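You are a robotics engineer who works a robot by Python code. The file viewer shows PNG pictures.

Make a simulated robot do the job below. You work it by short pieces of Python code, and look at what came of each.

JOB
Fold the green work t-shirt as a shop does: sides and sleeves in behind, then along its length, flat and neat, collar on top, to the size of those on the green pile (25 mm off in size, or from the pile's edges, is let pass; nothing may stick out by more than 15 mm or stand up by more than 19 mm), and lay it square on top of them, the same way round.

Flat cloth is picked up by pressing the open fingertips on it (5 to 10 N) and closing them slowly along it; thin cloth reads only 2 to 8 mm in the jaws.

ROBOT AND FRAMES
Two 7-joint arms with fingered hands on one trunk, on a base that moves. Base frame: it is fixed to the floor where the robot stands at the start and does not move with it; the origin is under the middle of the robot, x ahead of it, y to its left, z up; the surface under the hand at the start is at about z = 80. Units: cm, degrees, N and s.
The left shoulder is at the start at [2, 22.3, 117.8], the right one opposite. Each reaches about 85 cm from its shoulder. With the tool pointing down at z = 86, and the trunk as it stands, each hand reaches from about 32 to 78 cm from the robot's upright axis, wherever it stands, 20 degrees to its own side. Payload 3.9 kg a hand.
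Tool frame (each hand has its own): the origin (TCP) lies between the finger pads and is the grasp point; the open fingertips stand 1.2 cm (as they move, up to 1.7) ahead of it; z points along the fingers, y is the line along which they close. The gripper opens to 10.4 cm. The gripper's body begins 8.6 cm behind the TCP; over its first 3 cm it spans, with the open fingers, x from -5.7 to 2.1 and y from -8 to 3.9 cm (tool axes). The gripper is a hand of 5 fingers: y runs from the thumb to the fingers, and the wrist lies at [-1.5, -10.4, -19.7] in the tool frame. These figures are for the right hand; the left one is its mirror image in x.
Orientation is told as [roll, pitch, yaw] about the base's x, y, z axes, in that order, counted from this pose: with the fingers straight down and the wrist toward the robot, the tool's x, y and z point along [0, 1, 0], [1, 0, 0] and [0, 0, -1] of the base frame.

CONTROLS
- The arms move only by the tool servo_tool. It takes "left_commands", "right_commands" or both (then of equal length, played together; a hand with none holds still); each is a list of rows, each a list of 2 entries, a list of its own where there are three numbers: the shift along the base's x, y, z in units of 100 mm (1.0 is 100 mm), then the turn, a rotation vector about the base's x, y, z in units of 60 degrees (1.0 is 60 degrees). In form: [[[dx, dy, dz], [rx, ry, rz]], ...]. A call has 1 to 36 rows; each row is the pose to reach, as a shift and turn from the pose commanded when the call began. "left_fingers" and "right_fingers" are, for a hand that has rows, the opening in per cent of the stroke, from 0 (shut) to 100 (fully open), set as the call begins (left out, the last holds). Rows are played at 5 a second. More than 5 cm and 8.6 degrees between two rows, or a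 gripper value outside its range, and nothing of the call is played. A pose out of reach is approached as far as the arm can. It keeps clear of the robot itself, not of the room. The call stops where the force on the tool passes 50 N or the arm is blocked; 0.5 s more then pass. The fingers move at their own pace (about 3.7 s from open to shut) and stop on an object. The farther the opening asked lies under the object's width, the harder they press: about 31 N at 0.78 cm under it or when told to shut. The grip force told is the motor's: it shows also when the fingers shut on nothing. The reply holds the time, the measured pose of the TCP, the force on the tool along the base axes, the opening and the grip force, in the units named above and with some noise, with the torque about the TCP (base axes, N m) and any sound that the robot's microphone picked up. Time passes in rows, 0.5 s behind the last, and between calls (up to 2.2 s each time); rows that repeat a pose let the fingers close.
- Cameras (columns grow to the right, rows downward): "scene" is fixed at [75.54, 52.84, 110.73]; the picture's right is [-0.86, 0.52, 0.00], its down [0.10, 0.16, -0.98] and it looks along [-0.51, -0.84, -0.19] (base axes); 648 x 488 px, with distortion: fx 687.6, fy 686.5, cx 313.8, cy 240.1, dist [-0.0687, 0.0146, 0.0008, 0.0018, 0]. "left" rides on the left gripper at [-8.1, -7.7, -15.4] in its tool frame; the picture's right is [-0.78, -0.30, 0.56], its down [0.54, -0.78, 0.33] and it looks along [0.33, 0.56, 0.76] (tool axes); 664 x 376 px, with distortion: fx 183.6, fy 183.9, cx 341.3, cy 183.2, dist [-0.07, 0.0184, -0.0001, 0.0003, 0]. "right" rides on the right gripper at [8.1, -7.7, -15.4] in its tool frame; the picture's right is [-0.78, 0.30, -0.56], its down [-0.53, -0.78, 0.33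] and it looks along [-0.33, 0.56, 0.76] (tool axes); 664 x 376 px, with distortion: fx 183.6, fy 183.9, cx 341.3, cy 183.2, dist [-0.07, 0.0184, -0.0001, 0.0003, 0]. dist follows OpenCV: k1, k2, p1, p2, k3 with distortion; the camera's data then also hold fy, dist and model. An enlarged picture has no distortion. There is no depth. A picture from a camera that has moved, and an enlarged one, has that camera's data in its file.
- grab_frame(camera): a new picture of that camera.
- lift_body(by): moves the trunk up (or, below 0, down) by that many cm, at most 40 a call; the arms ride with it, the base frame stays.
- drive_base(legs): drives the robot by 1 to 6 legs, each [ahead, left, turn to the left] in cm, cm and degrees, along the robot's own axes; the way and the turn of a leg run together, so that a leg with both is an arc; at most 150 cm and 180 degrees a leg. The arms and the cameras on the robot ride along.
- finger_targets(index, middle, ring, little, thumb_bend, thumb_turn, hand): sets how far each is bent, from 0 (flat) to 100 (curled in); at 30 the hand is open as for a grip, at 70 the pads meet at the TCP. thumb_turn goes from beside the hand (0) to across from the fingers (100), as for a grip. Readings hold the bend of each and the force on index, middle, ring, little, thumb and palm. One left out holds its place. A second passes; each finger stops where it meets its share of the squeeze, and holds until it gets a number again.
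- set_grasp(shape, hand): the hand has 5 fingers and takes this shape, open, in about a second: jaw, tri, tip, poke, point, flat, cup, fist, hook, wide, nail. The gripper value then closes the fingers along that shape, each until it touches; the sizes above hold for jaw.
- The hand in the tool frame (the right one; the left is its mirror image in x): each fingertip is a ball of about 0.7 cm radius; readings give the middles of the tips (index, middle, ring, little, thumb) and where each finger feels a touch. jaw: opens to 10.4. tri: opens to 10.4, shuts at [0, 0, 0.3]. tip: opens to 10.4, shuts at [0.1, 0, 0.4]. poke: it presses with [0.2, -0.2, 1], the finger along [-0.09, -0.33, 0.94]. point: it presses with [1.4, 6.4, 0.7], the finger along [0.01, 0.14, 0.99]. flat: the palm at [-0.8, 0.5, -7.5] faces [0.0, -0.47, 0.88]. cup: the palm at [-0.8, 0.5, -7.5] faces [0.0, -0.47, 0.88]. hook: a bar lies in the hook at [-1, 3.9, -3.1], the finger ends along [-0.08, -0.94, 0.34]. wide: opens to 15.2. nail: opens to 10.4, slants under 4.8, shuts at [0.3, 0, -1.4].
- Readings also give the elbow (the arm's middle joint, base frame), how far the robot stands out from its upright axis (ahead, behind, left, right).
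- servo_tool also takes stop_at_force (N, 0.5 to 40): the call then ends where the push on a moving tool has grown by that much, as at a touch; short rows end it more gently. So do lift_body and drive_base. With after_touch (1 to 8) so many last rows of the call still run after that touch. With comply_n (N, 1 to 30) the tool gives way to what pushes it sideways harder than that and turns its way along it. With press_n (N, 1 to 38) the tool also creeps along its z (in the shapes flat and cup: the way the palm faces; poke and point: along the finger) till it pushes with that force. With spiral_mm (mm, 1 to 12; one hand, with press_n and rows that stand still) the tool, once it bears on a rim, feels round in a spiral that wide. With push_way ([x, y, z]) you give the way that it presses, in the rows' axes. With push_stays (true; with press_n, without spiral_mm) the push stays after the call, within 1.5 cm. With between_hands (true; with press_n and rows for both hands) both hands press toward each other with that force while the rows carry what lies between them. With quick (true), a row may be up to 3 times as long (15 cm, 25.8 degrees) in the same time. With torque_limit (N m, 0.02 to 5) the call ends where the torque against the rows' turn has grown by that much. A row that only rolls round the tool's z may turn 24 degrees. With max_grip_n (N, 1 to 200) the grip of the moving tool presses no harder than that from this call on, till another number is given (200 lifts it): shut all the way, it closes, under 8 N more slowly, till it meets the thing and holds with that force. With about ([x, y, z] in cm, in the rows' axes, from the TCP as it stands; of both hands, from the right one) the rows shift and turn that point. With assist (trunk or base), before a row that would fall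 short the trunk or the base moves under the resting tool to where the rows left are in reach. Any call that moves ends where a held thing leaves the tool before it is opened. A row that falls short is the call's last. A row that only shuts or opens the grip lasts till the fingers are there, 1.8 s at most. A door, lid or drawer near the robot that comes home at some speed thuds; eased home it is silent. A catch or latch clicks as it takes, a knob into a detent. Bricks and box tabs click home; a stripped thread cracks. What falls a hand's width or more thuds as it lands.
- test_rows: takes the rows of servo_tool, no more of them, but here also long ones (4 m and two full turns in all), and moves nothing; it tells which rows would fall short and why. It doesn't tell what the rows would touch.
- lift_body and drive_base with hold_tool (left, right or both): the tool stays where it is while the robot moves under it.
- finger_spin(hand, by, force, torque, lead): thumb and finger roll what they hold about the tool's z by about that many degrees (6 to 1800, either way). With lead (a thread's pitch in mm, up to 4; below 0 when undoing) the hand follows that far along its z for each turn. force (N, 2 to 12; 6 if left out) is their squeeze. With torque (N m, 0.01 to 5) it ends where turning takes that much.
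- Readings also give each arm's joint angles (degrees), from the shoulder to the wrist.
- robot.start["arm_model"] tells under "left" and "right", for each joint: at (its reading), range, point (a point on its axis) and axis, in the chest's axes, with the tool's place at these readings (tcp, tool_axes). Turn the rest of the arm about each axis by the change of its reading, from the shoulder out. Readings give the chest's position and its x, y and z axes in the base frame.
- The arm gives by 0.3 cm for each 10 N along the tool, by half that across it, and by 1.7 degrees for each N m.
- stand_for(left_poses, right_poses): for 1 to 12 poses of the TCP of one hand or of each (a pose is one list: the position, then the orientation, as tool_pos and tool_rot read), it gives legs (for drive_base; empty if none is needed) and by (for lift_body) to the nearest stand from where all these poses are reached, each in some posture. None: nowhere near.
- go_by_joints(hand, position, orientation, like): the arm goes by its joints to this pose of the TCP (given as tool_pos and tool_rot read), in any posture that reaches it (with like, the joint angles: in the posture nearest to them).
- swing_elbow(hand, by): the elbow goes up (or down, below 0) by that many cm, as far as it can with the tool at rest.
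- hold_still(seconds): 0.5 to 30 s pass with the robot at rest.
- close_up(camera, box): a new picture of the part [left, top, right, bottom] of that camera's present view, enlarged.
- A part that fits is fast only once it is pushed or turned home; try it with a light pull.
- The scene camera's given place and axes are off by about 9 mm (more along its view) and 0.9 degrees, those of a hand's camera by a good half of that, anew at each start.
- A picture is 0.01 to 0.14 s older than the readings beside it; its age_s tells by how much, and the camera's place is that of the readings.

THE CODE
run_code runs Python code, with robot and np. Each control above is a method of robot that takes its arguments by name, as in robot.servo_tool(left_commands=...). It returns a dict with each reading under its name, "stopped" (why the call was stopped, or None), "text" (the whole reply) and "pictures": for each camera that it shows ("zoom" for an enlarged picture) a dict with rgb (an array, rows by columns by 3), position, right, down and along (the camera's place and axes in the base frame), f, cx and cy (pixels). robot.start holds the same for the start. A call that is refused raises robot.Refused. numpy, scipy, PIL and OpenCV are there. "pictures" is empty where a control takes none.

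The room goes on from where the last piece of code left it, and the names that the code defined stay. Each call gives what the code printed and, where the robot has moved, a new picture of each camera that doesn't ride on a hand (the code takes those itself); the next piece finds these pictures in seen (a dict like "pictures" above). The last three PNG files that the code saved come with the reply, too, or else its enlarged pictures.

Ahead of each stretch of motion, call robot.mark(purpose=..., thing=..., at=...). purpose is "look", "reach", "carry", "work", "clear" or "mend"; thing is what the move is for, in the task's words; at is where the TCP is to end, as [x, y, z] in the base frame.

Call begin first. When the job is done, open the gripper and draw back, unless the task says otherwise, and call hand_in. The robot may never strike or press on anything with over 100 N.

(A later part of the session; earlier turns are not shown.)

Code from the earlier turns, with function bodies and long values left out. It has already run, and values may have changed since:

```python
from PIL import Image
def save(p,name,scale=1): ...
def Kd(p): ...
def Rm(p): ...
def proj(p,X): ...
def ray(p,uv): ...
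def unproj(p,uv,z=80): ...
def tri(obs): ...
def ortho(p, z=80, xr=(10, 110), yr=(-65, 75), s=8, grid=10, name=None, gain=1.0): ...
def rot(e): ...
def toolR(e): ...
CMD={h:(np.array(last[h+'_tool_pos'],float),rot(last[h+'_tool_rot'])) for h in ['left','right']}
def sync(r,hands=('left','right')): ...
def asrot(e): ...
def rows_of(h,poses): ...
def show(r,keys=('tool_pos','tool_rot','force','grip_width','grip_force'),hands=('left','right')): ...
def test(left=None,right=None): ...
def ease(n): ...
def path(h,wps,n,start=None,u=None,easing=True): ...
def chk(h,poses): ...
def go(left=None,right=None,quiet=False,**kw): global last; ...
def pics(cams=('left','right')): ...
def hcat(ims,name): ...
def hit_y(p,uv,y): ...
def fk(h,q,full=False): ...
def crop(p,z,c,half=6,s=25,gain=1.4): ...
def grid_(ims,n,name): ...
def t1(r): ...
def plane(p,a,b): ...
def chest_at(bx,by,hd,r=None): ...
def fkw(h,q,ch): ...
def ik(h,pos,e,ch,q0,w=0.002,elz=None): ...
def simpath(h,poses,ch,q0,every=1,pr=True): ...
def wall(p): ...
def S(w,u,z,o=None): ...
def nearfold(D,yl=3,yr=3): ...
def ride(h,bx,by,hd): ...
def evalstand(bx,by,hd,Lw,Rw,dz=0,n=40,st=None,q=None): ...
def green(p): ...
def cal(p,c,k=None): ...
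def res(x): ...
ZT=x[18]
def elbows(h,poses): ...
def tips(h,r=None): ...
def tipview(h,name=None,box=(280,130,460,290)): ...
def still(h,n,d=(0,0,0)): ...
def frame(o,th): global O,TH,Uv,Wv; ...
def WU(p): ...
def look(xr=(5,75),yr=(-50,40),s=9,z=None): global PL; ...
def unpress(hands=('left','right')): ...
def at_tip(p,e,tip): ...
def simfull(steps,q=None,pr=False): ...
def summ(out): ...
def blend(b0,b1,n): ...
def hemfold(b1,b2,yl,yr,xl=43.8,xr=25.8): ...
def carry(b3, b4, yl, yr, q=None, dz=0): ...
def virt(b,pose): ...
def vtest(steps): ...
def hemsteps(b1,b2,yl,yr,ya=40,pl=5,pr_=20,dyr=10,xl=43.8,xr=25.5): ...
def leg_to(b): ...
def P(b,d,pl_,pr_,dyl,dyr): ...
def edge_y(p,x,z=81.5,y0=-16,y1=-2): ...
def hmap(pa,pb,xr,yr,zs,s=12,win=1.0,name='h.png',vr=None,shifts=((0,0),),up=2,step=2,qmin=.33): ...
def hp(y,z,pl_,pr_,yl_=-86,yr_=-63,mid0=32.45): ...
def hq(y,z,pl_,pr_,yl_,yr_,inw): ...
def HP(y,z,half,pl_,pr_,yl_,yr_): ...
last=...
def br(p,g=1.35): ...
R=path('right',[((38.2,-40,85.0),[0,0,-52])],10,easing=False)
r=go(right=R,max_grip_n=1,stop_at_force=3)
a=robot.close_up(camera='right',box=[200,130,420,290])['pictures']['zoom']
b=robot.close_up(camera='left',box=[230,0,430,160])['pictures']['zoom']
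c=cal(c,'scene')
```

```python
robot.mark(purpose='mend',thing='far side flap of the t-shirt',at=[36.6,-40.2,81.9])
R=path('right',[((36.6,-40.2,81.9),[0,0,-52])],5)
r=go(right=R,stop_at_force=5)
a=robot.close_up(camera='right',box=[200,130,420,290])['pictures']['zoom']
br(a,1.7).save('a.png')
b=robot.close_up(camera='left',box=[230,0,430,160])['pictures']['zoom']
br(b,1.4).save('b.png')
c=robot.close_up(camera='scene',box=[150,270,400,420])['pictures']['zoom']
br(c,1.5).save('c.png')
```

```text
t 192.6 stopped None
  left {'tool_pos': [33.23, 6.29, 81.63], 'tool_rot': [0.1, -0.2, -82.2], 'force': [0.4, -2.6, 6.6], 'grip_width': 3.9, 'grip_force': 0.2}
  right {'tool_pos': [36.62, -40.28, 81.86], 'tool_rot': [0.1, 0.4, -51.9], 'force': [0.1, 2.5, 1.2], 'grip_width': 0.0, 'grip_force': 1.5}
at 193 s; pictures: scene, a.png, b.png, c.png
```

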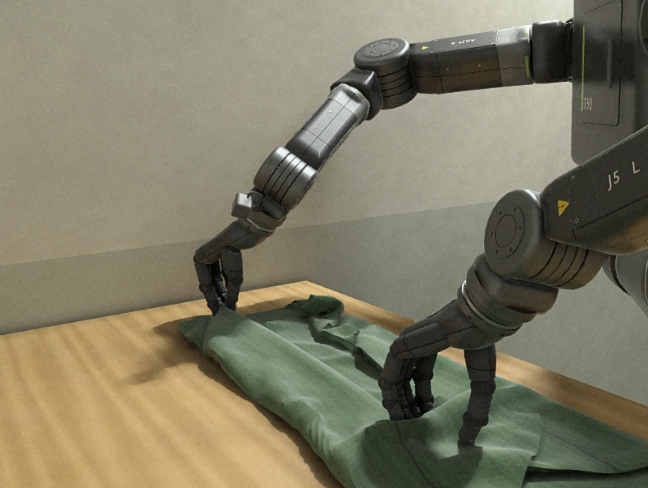

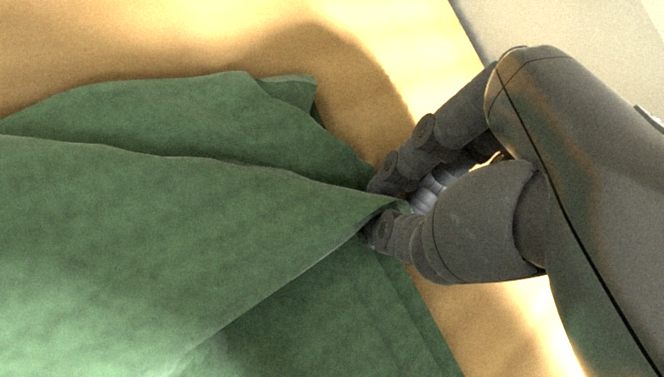

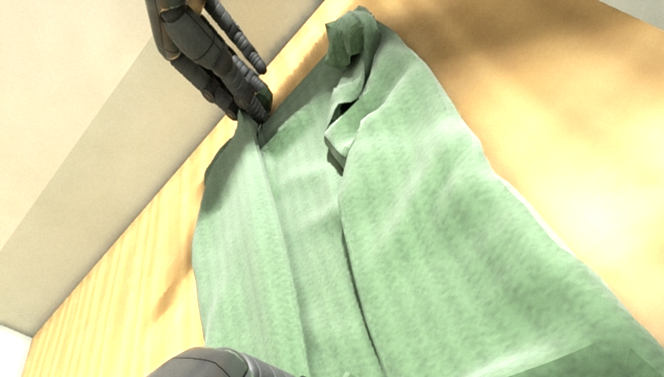

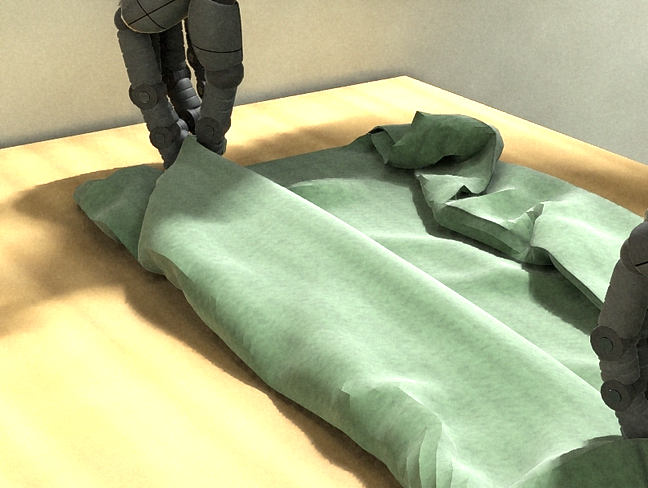

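```python
robot.mark(purpose='mend',thing='far side flap of the t-shirt',at=[33.6,-40.3,82.1])
R=path('right',[((33.6,-40.3,82.1),[0,0,-52])],4)
r=go(right=R,stop_at_force=5)
a=robot.close_up(camera='right',box=[200,110,420,290])['pictures']['zoom']
br(a,1.7).save('a.png')
b=robot.close_up(camera='left',box=[230,0,430,160])['pictures']['zoom']
br(b,1.4).save('b.png')
c=robot.close_up(camera='scene',box=[150,270,400,420])['pictures']['zoom']
br(c,1.5).save('c.png')
```

```text
t 194.3 stopped None
  left {'tool_pos': [33.22, 6.28, 81.63], 'tool_rot': [0.1, -0.2, -82.2], 'force': [0.5, -2.7, 6.5], 'grip_width': 3.9, 'grip_force': 0.5}
  right {'tool_pos': [33.58, -40.44, 82.06], 'tool_rot': [0.2, 0.3, -52.0], 'force': [0.5, 2.5, 0.4], 'grip_width': 0.0, 'grip_force': 0.8}
at 195 s; pictures: scene, a.png, b.png, c.png
```

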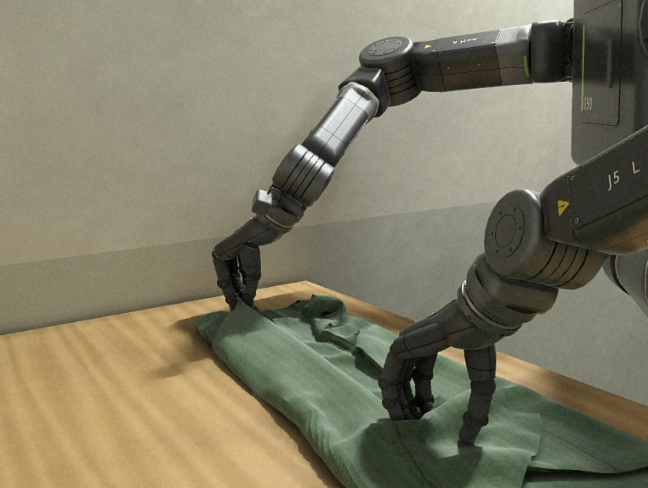

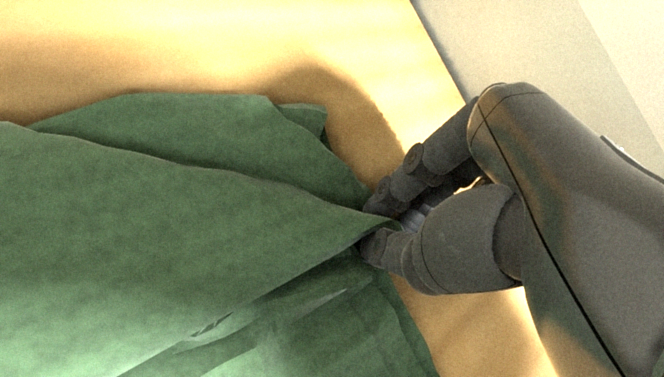

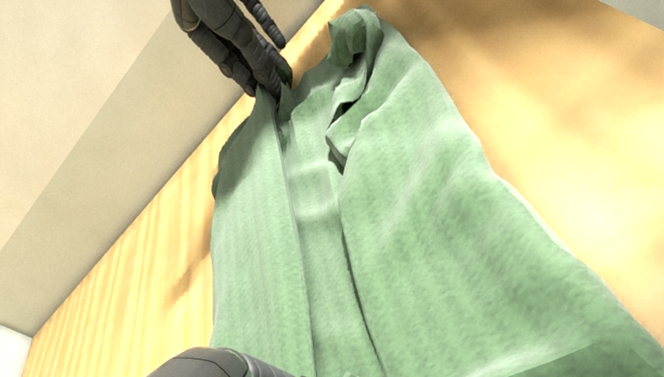

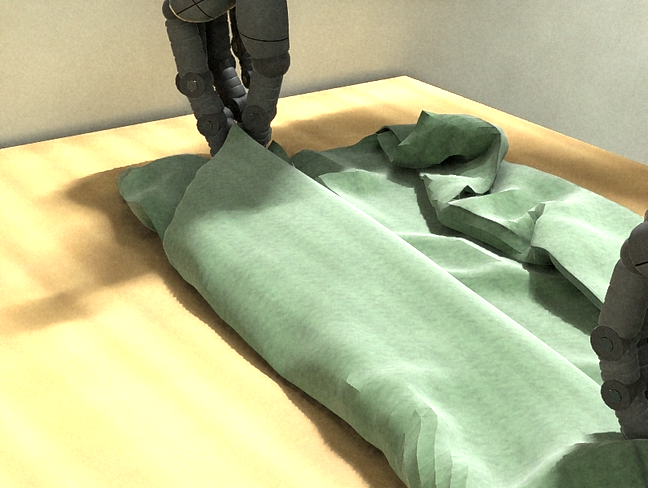

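```python
robot.mark(purpose='mend',thing='far side flap of the t-shirt',at=[39,-40.1,82.3])
R=path('right',[((39,-40.1,82.3),[0,0,-52])],6)
r=go(right=R,stop_at_force=5)
a=robot.close_up(camera='right',box=[200,110,420,290])['pictures']['zoom']
br(a,1.7).save('a.png')
b=robot.close_up(camera='left',box=[230,0,430,160])['pictures']['zoom']
c=robot.close_up(camera='scene',box=[150,270,400,420])['pictures']['zoom']
br(c,1.5).save('c.png')
p=cal(pics(('right',))['right'],'right');ortho(p,z=ZT,xr=(15,55),yr=(-50,-15),s=16,grid=5,gain=1.7,name='o.png')
```

```text
t 197.8 stopped None
  left {'tool_pos': [33.23, 6.28, 81.63], 'tool_rot': [0.1, -0.2, -82.2], 'force': [0.2, -2.6, 6.5], 'grip_width': 3.9, 'grip_force': 0.7}
  right {'tool_pos': [39.03, -40.23, 82.25], 'tool_rot': [0.1, 0.0, -51.9], 'force': [-0.5, 2.1, 0.1], 'grip_width': 0.0, 'grip_force': 1.2}
at 198 s; pictures: scene, a.png, c.png, o.png
```

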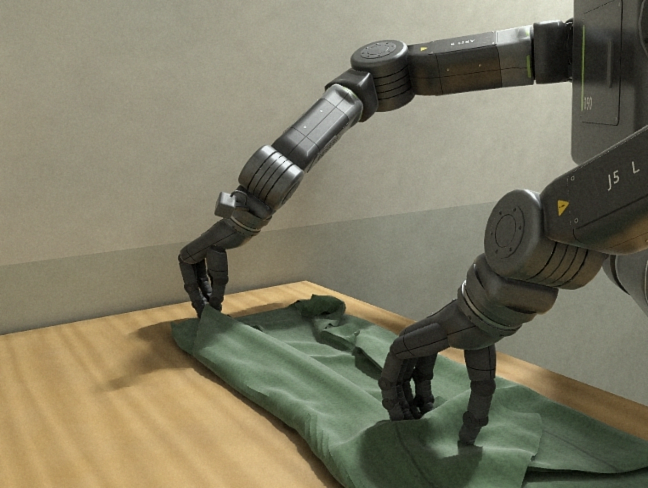

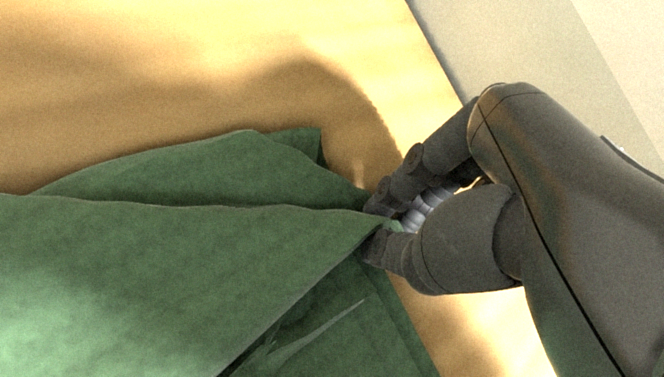

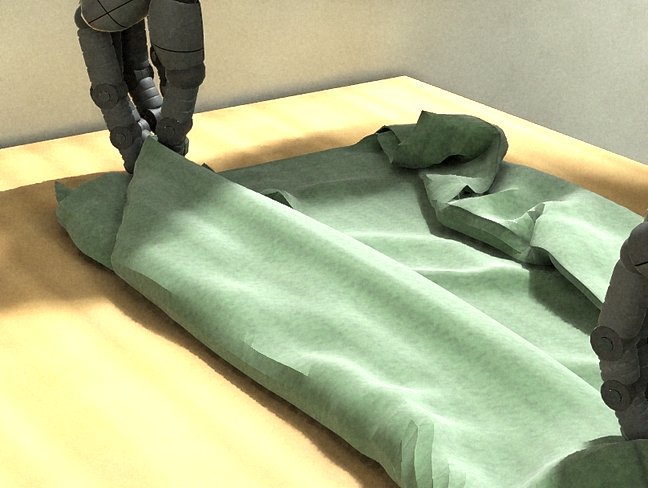

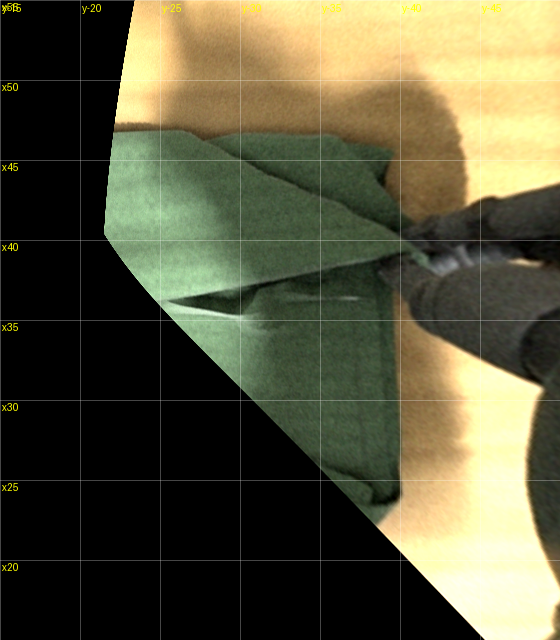

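```python
robot.mark(purpose='mend',thing='near side flap of the t-shirt',at=[33,-39,91])
R=still('right',3,(0,0,0.3))
R=R+path('right',[((39,-40.6,85.5),[0,0,-52]),((33,-39,91),[0,0,-52])],8,start=R[-1])
elbows('right',R)
r=go(right=R,right_fingers=45,max_grip_n=200)
c=robot.close_up(camera='scene',box=[150,270,400,420])['pictures']['zoom']
br(c,1.5).save('c.png')
p=cal(pics(('right',))['right'],'right');ortho(p,z=ZT,xr=(12,55),yr=(-50,-10),s=16,grid=5,gain=1.7,name='o.png')
br(p,1.6).resize((1328,752),Image.LANCZOS).save('a.png')
```

```text
right err 0.00 min wall 12.4 min elbow z 116.5 end elbow [  0.8 -44.8 122.7] q [  99.   27. -116.   98.   53.  -68.  100.]
t 200.7 stopped None
  left {'tool_pos': [33.23, 6.29, 81.63], 'tool_rot': [0.1, -0.2, -82.1], 'force': [0.1, -2.0, 6.8], 'grip_width': 3.9, 'grip_force': 0.9}
  right {'tool_pos': [32.99, -39.18, 90.97], 'tool_rot': [0.2, -0.1, -52.0], 'force': [0.1, 0.0, 0.2], 'grip_width': 4.5, 'grip_force': 0.0}
at 201 s; pictures: scene, c.png, o.png, a.png
```

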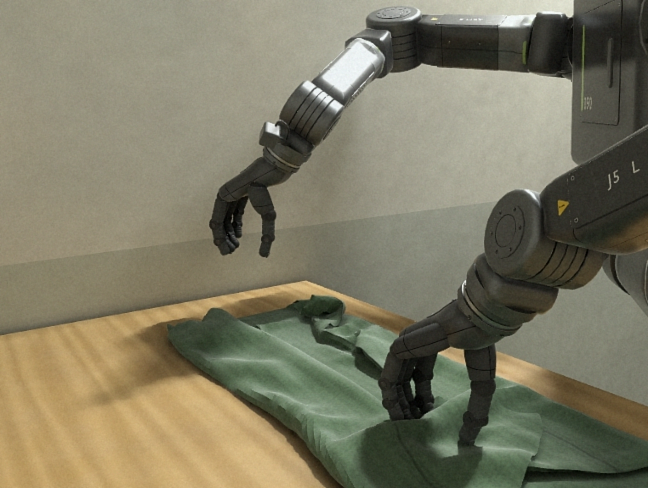

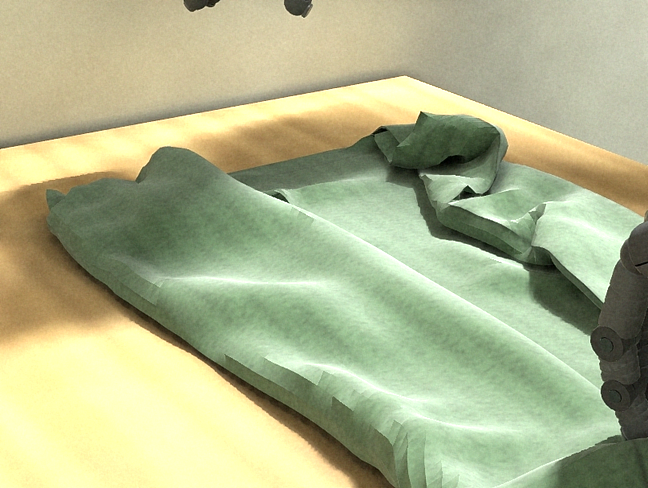

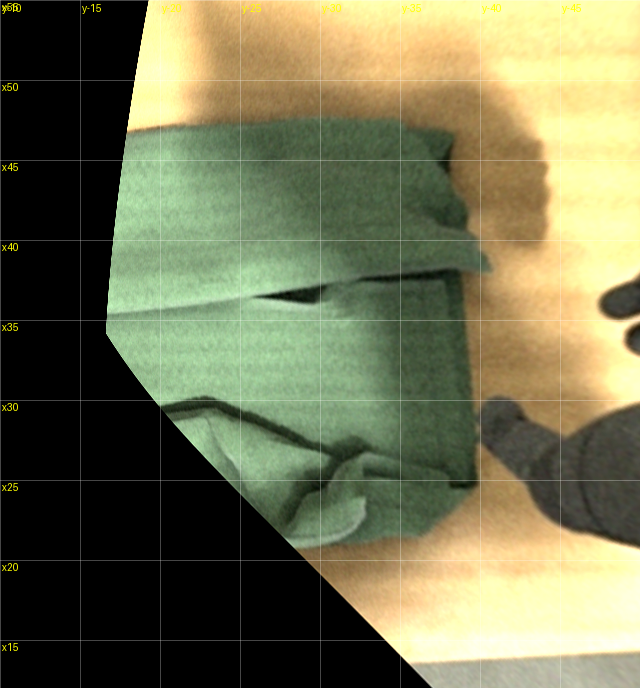

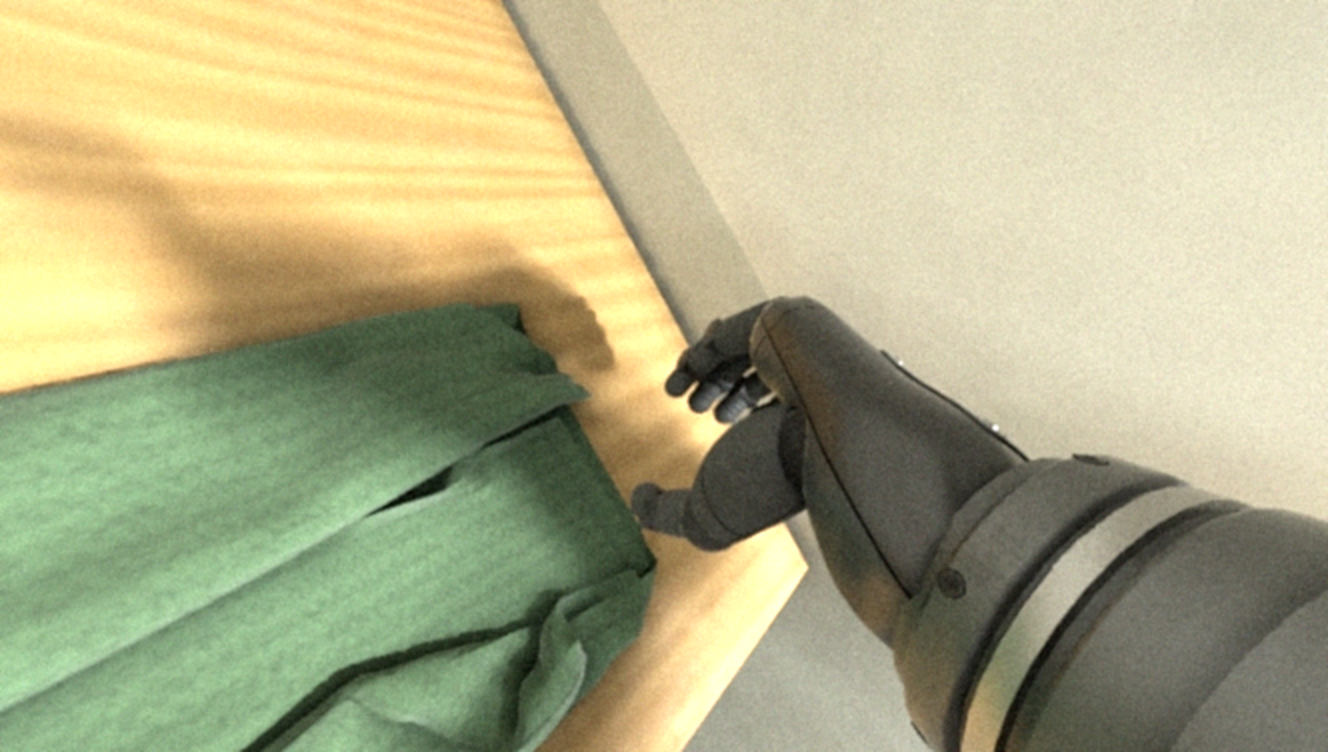

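```python
A=cal(robot.close_up(camera='right',box=[190,255,370,376])['pictures']['zoom'],'right')
B=cal(robot.close_up(camera='left',box=[300,0,420,90])['pictures']['zoom'],'left')
C=cal(robot.close_up(camera='scene',box=[275,285,385,375])['pictures']['zoom'],'scene')
br(A,1.9).resize((1328,754),Image.LANCZOS).save('a.png');br(B,1.5).resize((1328,754),Image.LANCZOS).save('b.png');br(C,1.7).resize((1296,976),Image.LANCZOS).save('c.png')
```

```text
at 201 s; pictures: a.png, b.png, c.png
```

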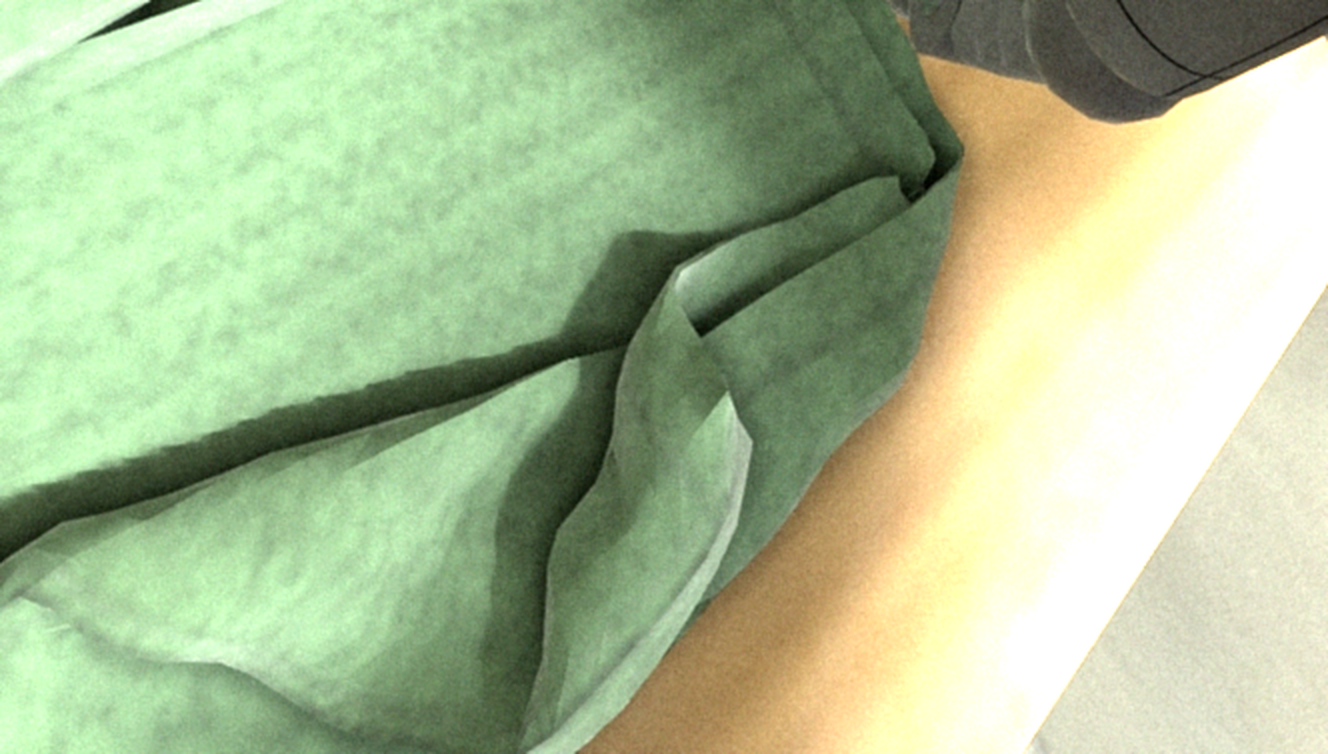

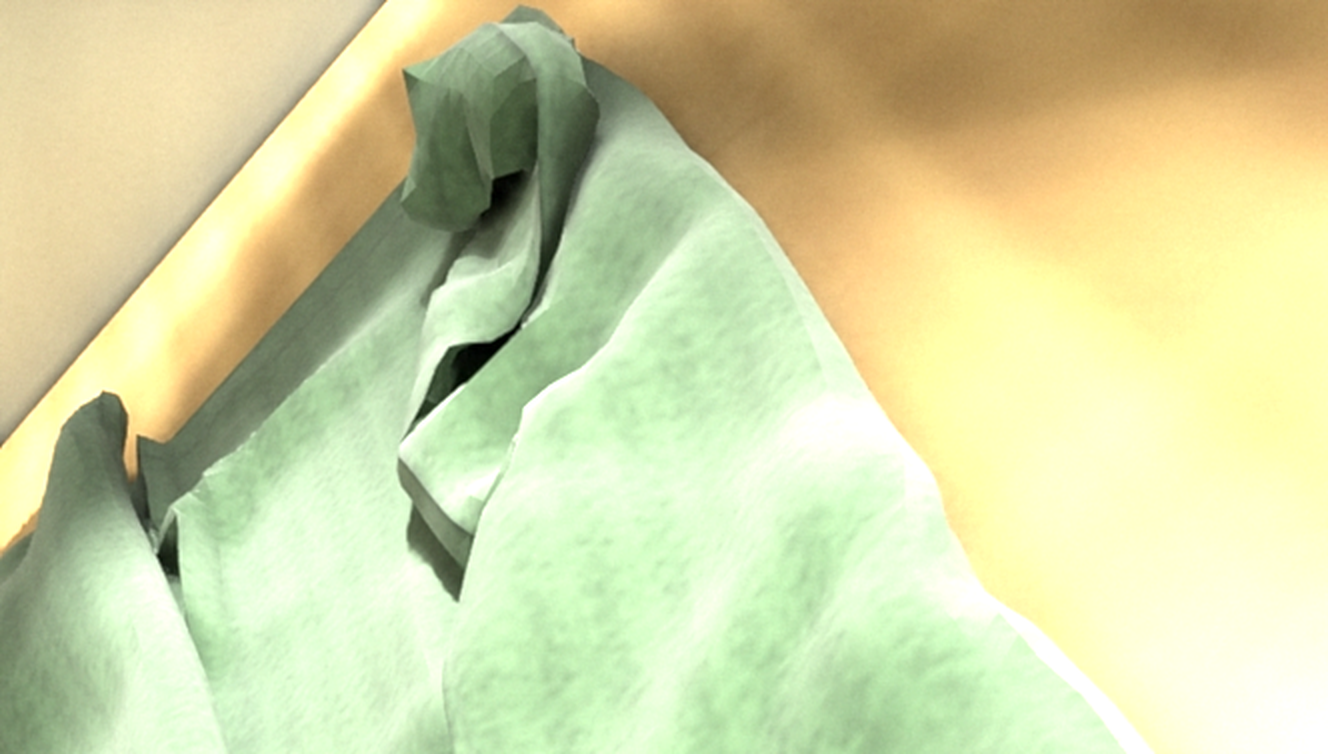

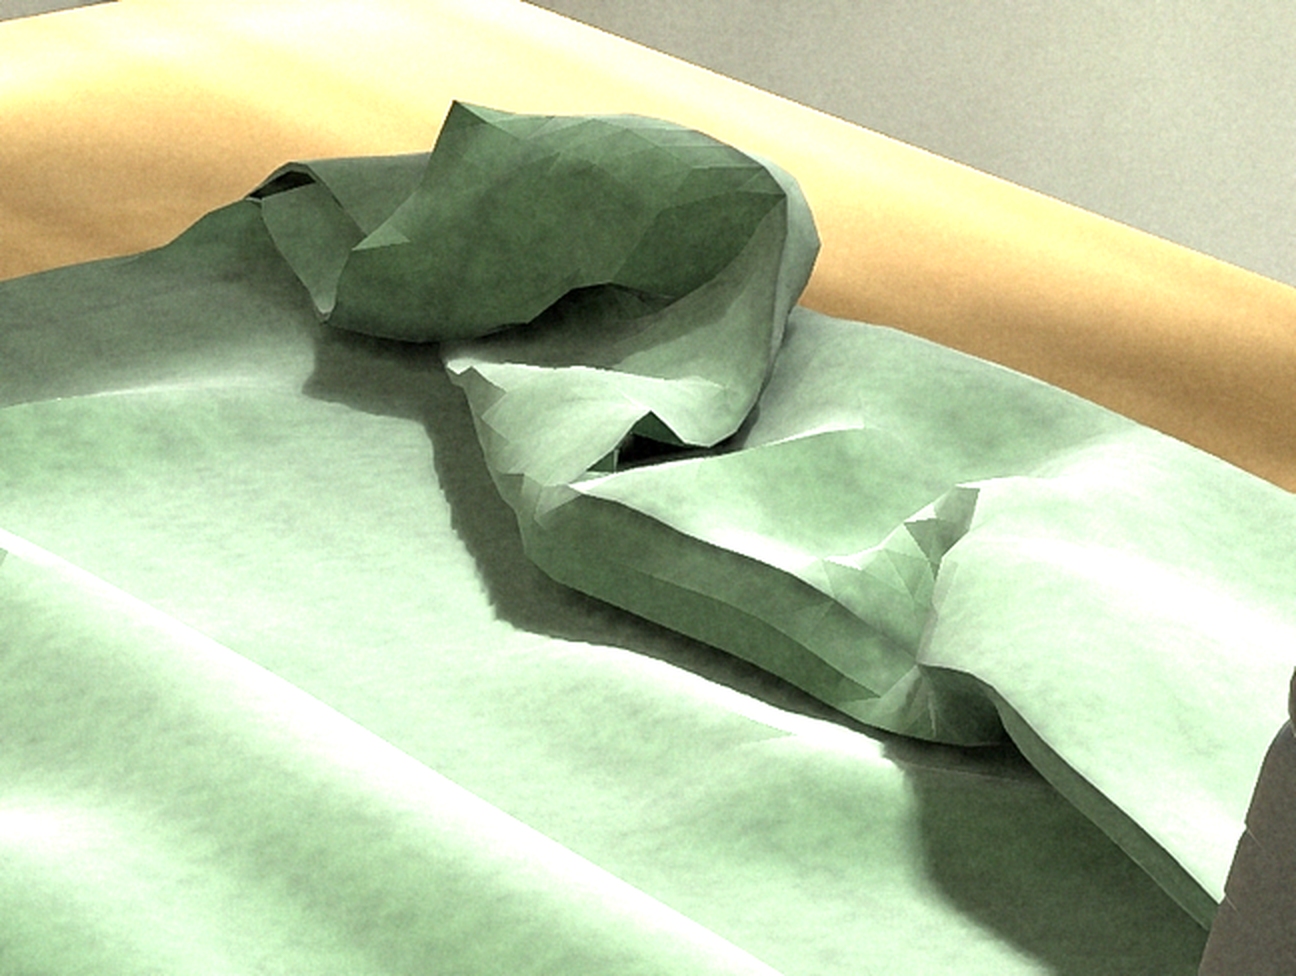

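```python
h=lambda *a:[a[0]/2,a[1]/2]
print('tip',tri([(A,h(728,392)),(B,h(403,70)),(C,h(455,100))]))
print('hem kink',tri([(A,h(678,268)),(B,h(402,200)),(C,h(352,248))]))
print('hem near corner',tri([(A,h(962,152)),(C,h(292,162))]))
print('free edge kink',tri([(A,h(577,358)),(B,h(432,292)),(C,h(450,362))]))
def epi(pa,uv,pb,zs):
    return [(z,unproj(pa,[uv],z)[0].round(1),(proj(pb,unproj(pa,[uv],z))[0]*2).round()) for z in zs]
for uv in [(750,445),(700,600),(600,715),(560,525)]:
    print(uv)
    for z in (82,83,84,85):
        X=unproj(A,[h(*uv)],z);print('  ',z,X[0].round(1),(proj(B,X)[0]*2).round(),(proj(C,X)[0]*2).round())
```

```text
tip (array([ 25.45542663, -32.1151091 ,  84.13817445]), [0.05, 0.07, 0.09])
hem kink (array([ 27.03511515, -32.48043311,  82.16013107]), [0.2, 0.02, 0.22])
hem near corner (array([ 24.50819882, -39.21102202,  81.35303825]), [0.5, 0.5])
free edge kink (array([ 26.92892266, -30.28821011,  81.11663741]), [0.33, 0.51, 0.35])
(750, 445)
   82 [ 23.5 -32.5  82. ] [518.  90.] [555. 224.]
   83 [ 24.  -32.3  83. ] [481.  63.] [534. 162.]
   84 [ 24.4 -32.2  84. ] [442.  35.] [512. 100.]
   85 [ 24.9 -32.   85. ] [402.   5.] [490.  37.]
(700, 600)
   82 [ 22.  -30.8  82. ] [584.  61.] [714. 238.]
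   83 [ 22.5 -30.6  83. ] [544.  34.] [687. 176.]
   84 [ 23.  -30.5  84. ] [502.   5.] [660. 112.]
   85 [ 23.5 -30.4  85. ] [459. -25.] [632.  48.]
(600, 715)
   82 [ 21.8 -28.8  82. ] [610.  83.] [805. 271.]
   83 [ 22.3 -28.7  83. ] [568.  54.] [774. 207.]
   84 [ 22.8 -28.7  84. ] [524.  24.] [743. 141.]
   85 [ 23.4 -28.7  85. ] [479.  -7.] [711.  75.]
(560, 525)
   82 [ 24.8 -29.3  82. ] [500. 182.] [599. 295.]
   83 [ 25.2 -29.2  83. ] [462. 152.] [576. 229.]
   84 [ 25.6 -29.2  84. ] [423. 121.] [552. 162.]
   85 [ 26.  -29.1  85. ] [382.  88.] [528.  95.]
at 201 s; pictures: none, as the robot has not moved
```

```python
for yw in (-70,-85,-100):
    R=path('right',[((26.5,-33,88.5),[0,0,yw+5]),((25.1,-31.9,83.8),[0,0,yw])],10)
    R2=path('right',[((28,-35.5,85.5),[0,0,yw]),((32,-40.3,83),[0,0,yw])],10,start=R[-1])
    o=elbows('right',R+R2)
    print([round(wall(x[2][3]),1) for x in o])
    print(test(right=R+R2)['text'][:200])
```

```text
right err 0.00 min wall 12.4 min elbow z 117.6 end elbow [  3.6 -43.1 117.6] q [  89.   21. -119.   88.   51.  -73.  117.]
[np.float64(12.4), np.float64(12.4), np.float64(12.5), np.float64(12.6), np.float64(12.8), np.float64(13.0), np.float64(13.1), np.float64(13.4), np.float64(13.6), np.float64(13.8), np.float64(13.7), np.float64(13.5), np.float64(13.4), np.float64(13.4), np.float64(13.3), np.float64(13.4), np.float64(13.5), np.float64(13.6), np.float64(13.8), np.float64(14.0)]
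every row is in reach
right fingertips at the last pose, as now bent (base frame): [[33.6, -43.1, 82.6], [32.0, -43.7, 82.6], [30.4, -44.4, 82.9], [29.1, -45.1, 84.2], [30.9, -37.5, 82.7]]
right err 0.00 min wall 12.6 min elbow z 116.9 end elbow [  5.5 -41.6 116.9] q [  88.   17. -117.   83.   57.  -81.  126.]
[np.float64(12.6), np.float64(12.7), np.float64(12.9), np.float64(13.1), np.float64(13.4), np.float64(13.8), np.float64(14.1), np.float64(14.4), np.float64(14.7), np.float64(15.0), np.float64(14.9), np.float64(14.7), np.float64(14.6), np.float64(14.6), np.float64(14.6), np.float64(14.7), np.float64(14.8), np.float64(15.0), np.float64(15.2), np.float64(15.4)]
every row is in reach
right fingertips at the last pose, as now bent (base frame): [[32.9, -43.4, 82.6], [31.2, -43.6, 82.6], [29.5, -43.8, 82.9], [28.0, -44.2, 84.2], [31.7, -37.3, 82.7]]
right err 0.00 min wall 12.7 min elbow z 116.1 end elbow [  7.2 -40.  116.1] q [  86.   13. -115.   75.   63.  -88.  134.]
[np.float64(12.7), np.float64(12.9), np.float64(13.3), np.float64(13.7), np.float64(14.1), np.float64(14.6), np.float64(15.0), np.float64(15.3), np.float64(15.7), np.float64(16.0), np.float64(15.9), np.float64(15.8), np.float64(15.8), np.float64(15.7), np.float64(15.8), np.float64(15.9), np.float64(16.1), np.float64(16.4), np.float64(16.6), np.float64(16.9)]
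every row is in reach
right fingertips at the last pose, as now bent (base frame): [[32.1, -43.6, 82.6], [30.4, -43.3, 82.6], [28.7, -43.1, 82.9], [27.2, -43.0, 84.2], [32.6, -37.4, 82.7]]
at 201 s; pictures: scene
```

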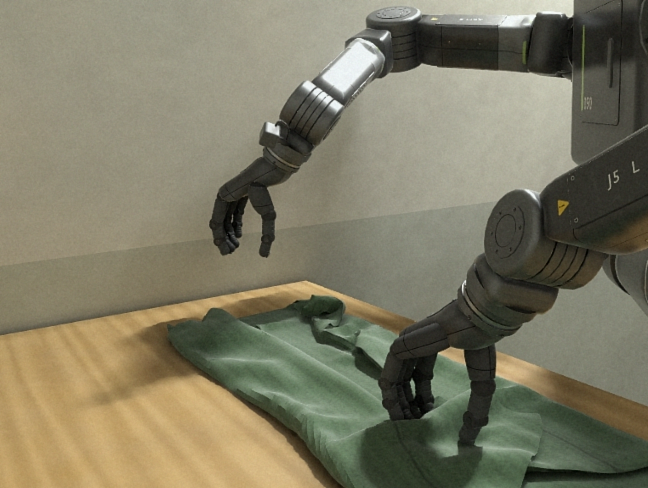

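```python
robot.mark(purpose='mend',thing='near side flap of the t-shirt',at=[25.1,-31.9,83.8])
R=path('right',[((26.2,-32.8,88.3),[0,0,-80]),((25.1,-31.9,83.8),[0,0,-85])],10)
r=go(right=R)
tipview('right').resize((1100,625),Image.LANCZOS).save('a.png')
B=cal(robot.close_up(camera='left',box=[280,0,420,100])['pictures']['zoom'],'left')
C=cal(robot.close_up(camera='scene',box=[275,265,385,365])['pictures']['zoom'],'scene')
br(B,1.5).save('b.png');br(C,1.7).save('c.png')
```

```text
t 203.1 stopped None
  left {'tool_pos': [33.22, 6.31, 81.63], 'tool_rot': [0.1, -0.2, -82.1], 'force': [0.1, -2.3, 6.5], 'grip_width': 3.9, 'grip_force': 0.2}
  right {'tool_pos': [25.07, -32.13, 83.69], 'tool_rot': [0.2, 0.0, -84.9], 'force': [0.0, 0.2, -0.1], 'grip_width': 4.5, 'grip_force': 0.1}
at 204 s; pictures: scene, a.png, b.png, c.png
```

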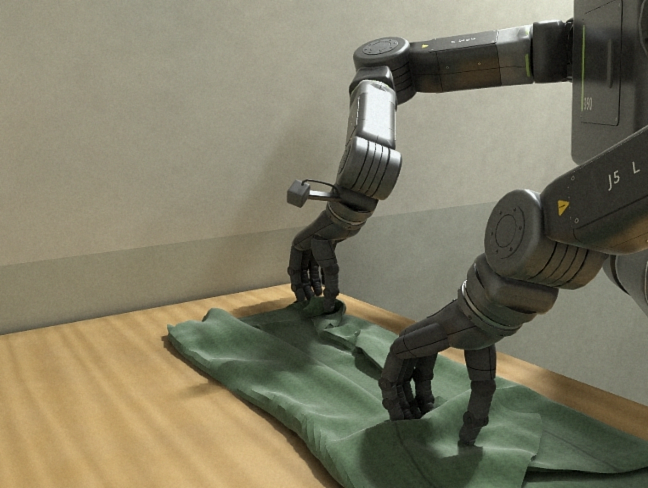

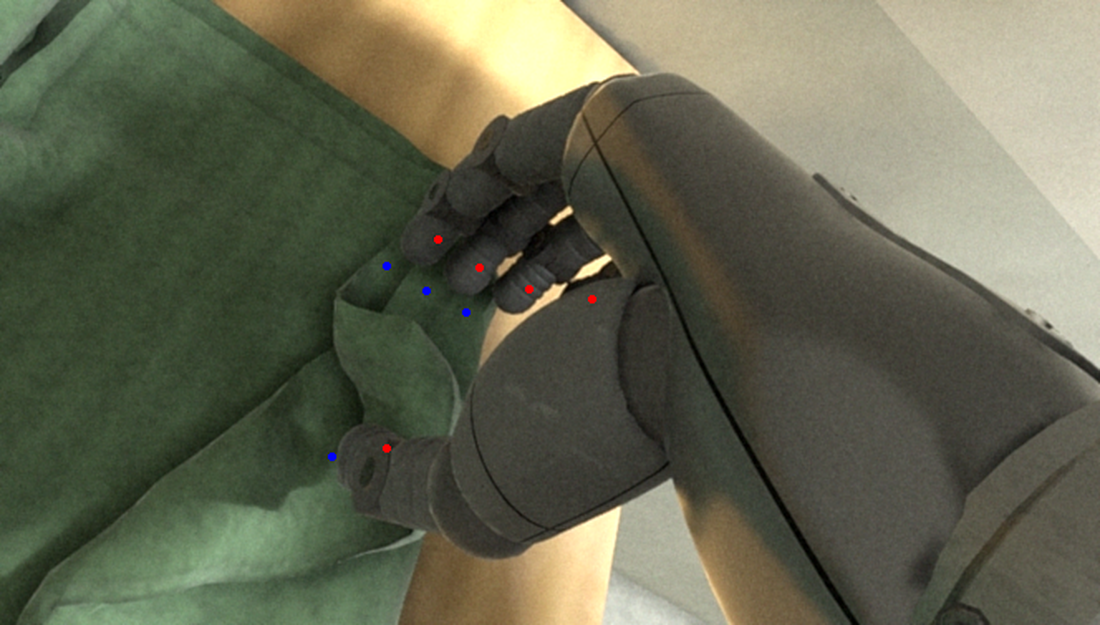

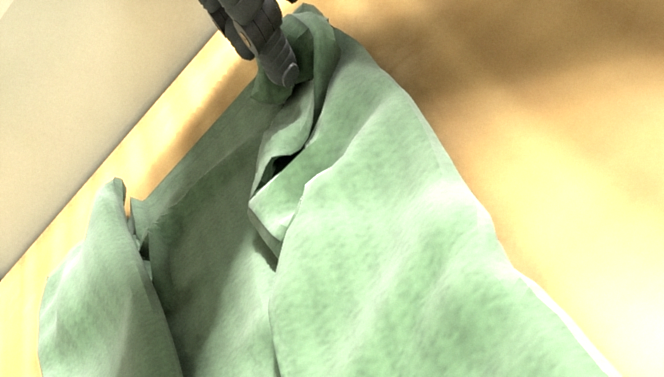

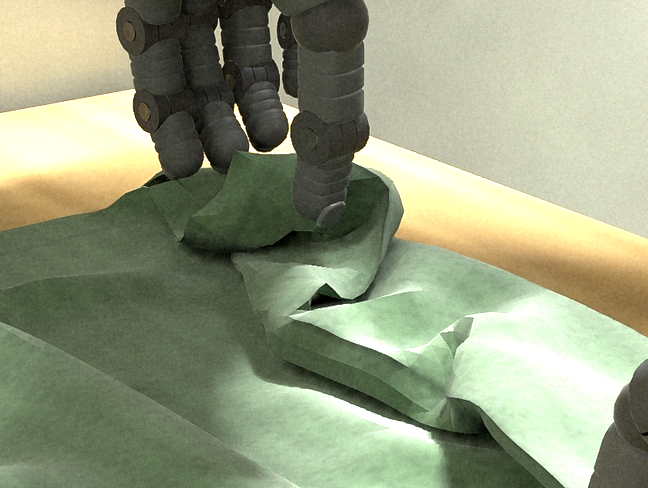

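```python
R=still('right',8,(0.1,0.4,-0.2))
r=go(right=R,right_fingers=0)
robot.mark(purpose='mend',thing='near side flap of the t-shirt',at=[29,-36,85.5])
R=path('right',[((26.5,-33,85),[0,0,-85]),((29,-36,85.5),[0,0,-80])],7)
r=go(right=R,max_grip_n=2,stop_at_force=3)
tipview('right',box=(240,130,460,310)).resize((1100,625),Image.LANCZOS).save('a.png')
B=cal(robot.close_up(camera='left',box=[250,0,440,140])['pictures']['zoom'],'left')
C=cal(robot.close_up(camera='scene',box=[235,265,405,395])['pictures']['zoom'],'scene')
br(B,1.5).save('b.png');br(C,1.7).save('c.png')
```

```text
t 208.3 stopped None
  left {'tool_pos': [33.22, 6.31, 81.63], 'tool_rot': [0.1, -0.2, -82.1], 'force': [0.2, -2.3, 6.4], 'grip_width': 3.9, 'grip_force': 1.2}
  right {'tool_pos': [25.14, -31.71, 83.59], 'tool_rot': [0.2, 0.0, -84.8], 'force': [0.4, -0.4, 0.3], 'grip_width': 0.0, 'grip_force': 31.2}
t 211.6 stopped None
  left {'tool_pos': [33.23, 6.3, 81.63], 'tool_rot': [0.1, -0.2, -82.1], 'force': [0.2, -1.8, 7.0], 'grip_width': 3.9, 'grip_force': 0.6}
  right {'tool_pos': [28.96, -36.22, 85.45], 'tool_rot': [-0.1, -0.1, -80.2], 'force': [0.0, 0.0, 0.0], 'grip_width': 0.0, 'grip_force': 2.1}
at 212 s; pictures: scene, a.png, b.png, c.png
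```

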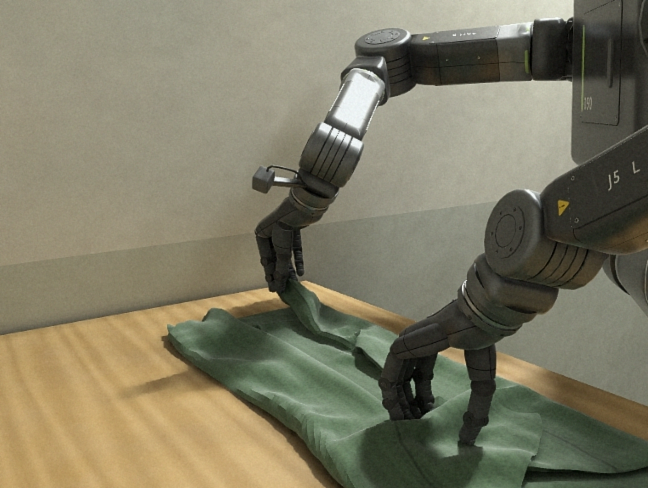

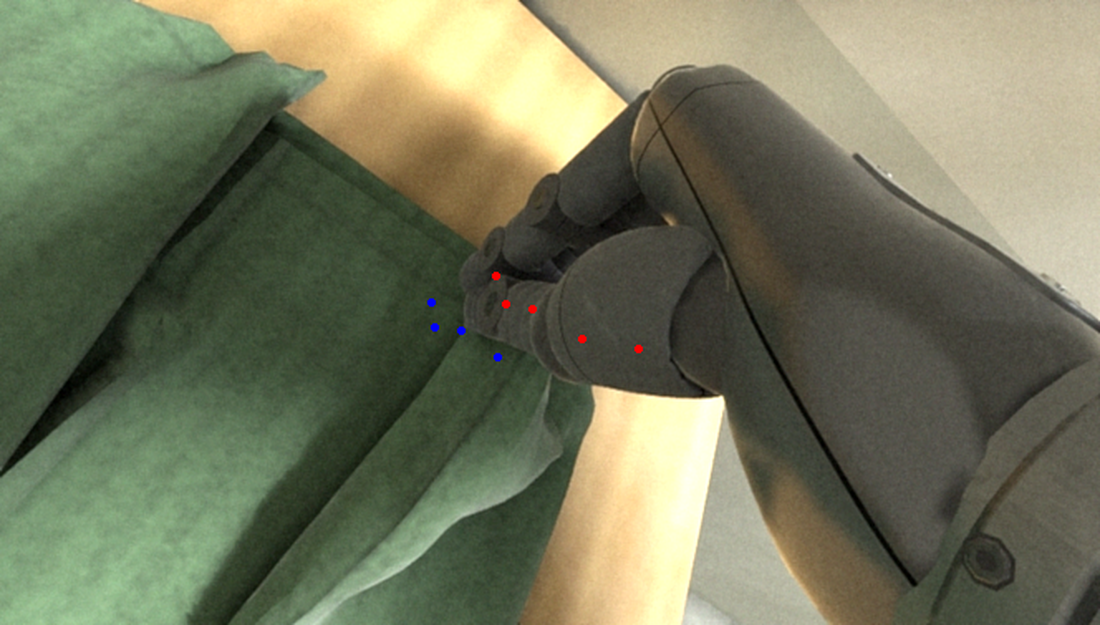

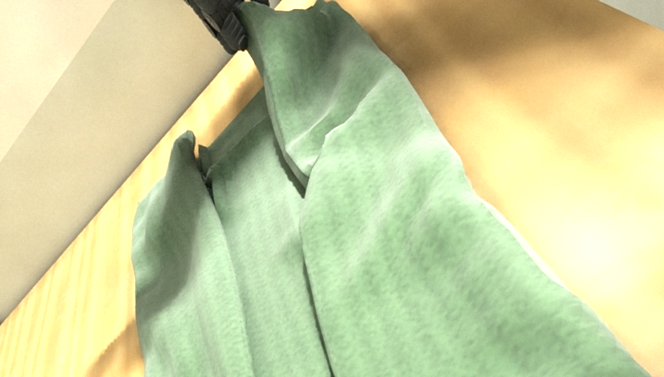

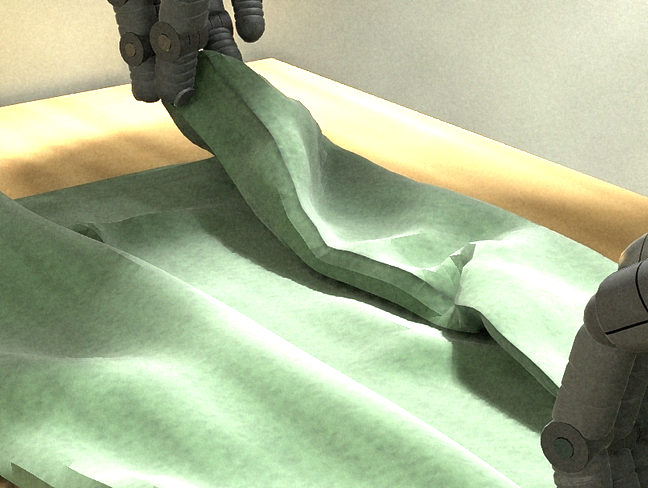

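```python
print(last['clock'],last['right_tool_pos'],CMD['right'][0])
robot.mark(purpose='mend',thing='near side flap of the t-shirt',at=[31,-41,84])
R=path('right',[((31,-41,84),[0,0,-72])],8,easing=False)
r=go(right=R,stop_at_force=2.5)
tipview('right',box=(240,130,460,310)).resize((1100,625),Image.LANCZOS).save('a.png')
B=cal(robot.close_up(camera='left',box=[250,0,440,140])['pictures']['zoom'],'left')
C=cal(robot.close_up(camera='scene',box=[225,265,405,400])['pictures']['zoom'],'scene')
br(B,1.5).save('b.png');br(C,1.7).save('c.png')
```

```text
211.6 [28.96, -36.22, 85.45] [ 29.  -36.   85.5]
t 214.5 stopped None
  left {'tool_pos': [33.22, 6.31, 81.63], 'tool_rot': [0.1, -0.2, -82.2], 'force': [0.2, -2.0, 6.6], 'grip_width': 3.9, 'grip_force': 0.8}
  right {'tool_pos': [30.96, -41.19, 83.95], 'tool_rot': [-0.2, 0.0, -71.9], 'force': [0.2, 0.9, -0.1], 'grip_width': 0.0, 'grip_force': 2.2}
at 215 s; pictures: scene, a.png, b.png, c.png
```

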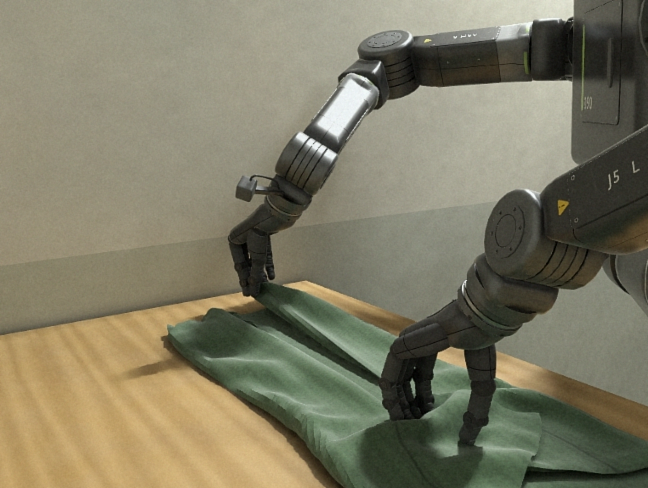

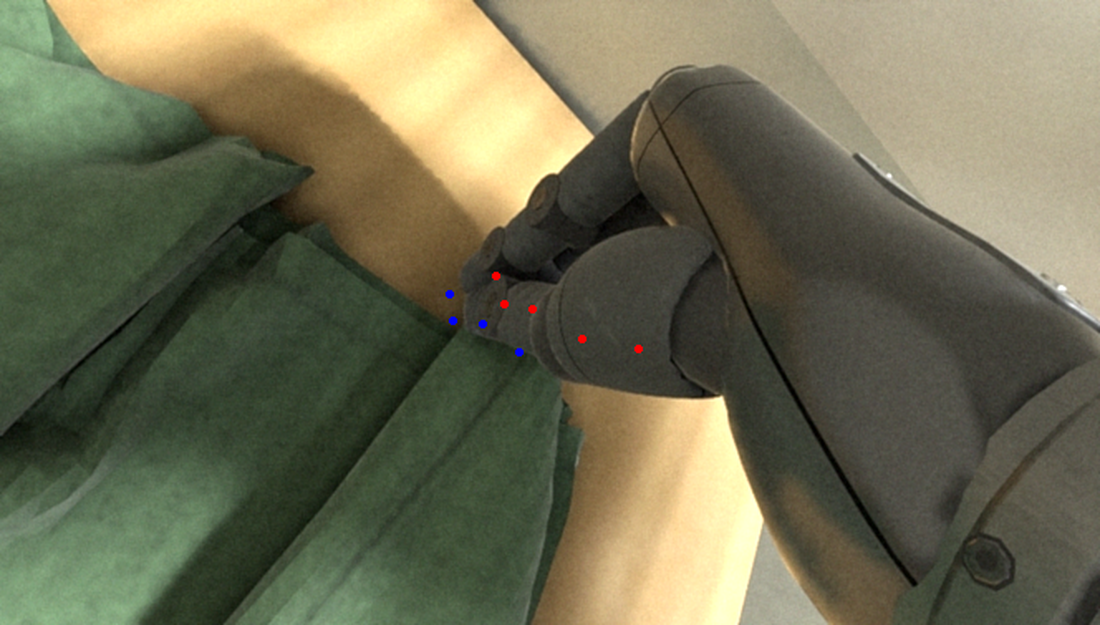

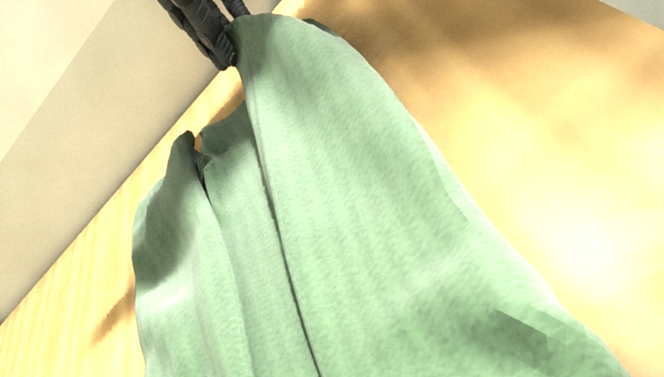

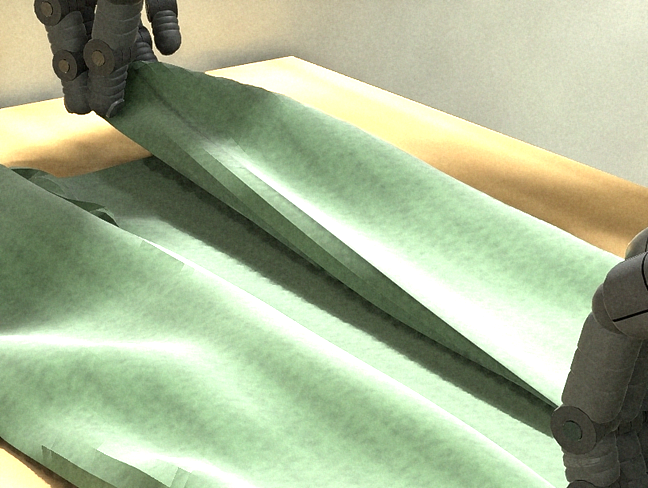

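```python
look(xr=(12,58),yr=(-50,20),s=10)
c=cal(robot.close_up(camera='scene',box=[150,270,480,488])['pictures']['zoom'],'scene')
br(c,1.4).resize((1100,828),Image.LANCZOS).save('s.png')
```

```text
at 215 s; pictures: g.png, o.png, s.png
```

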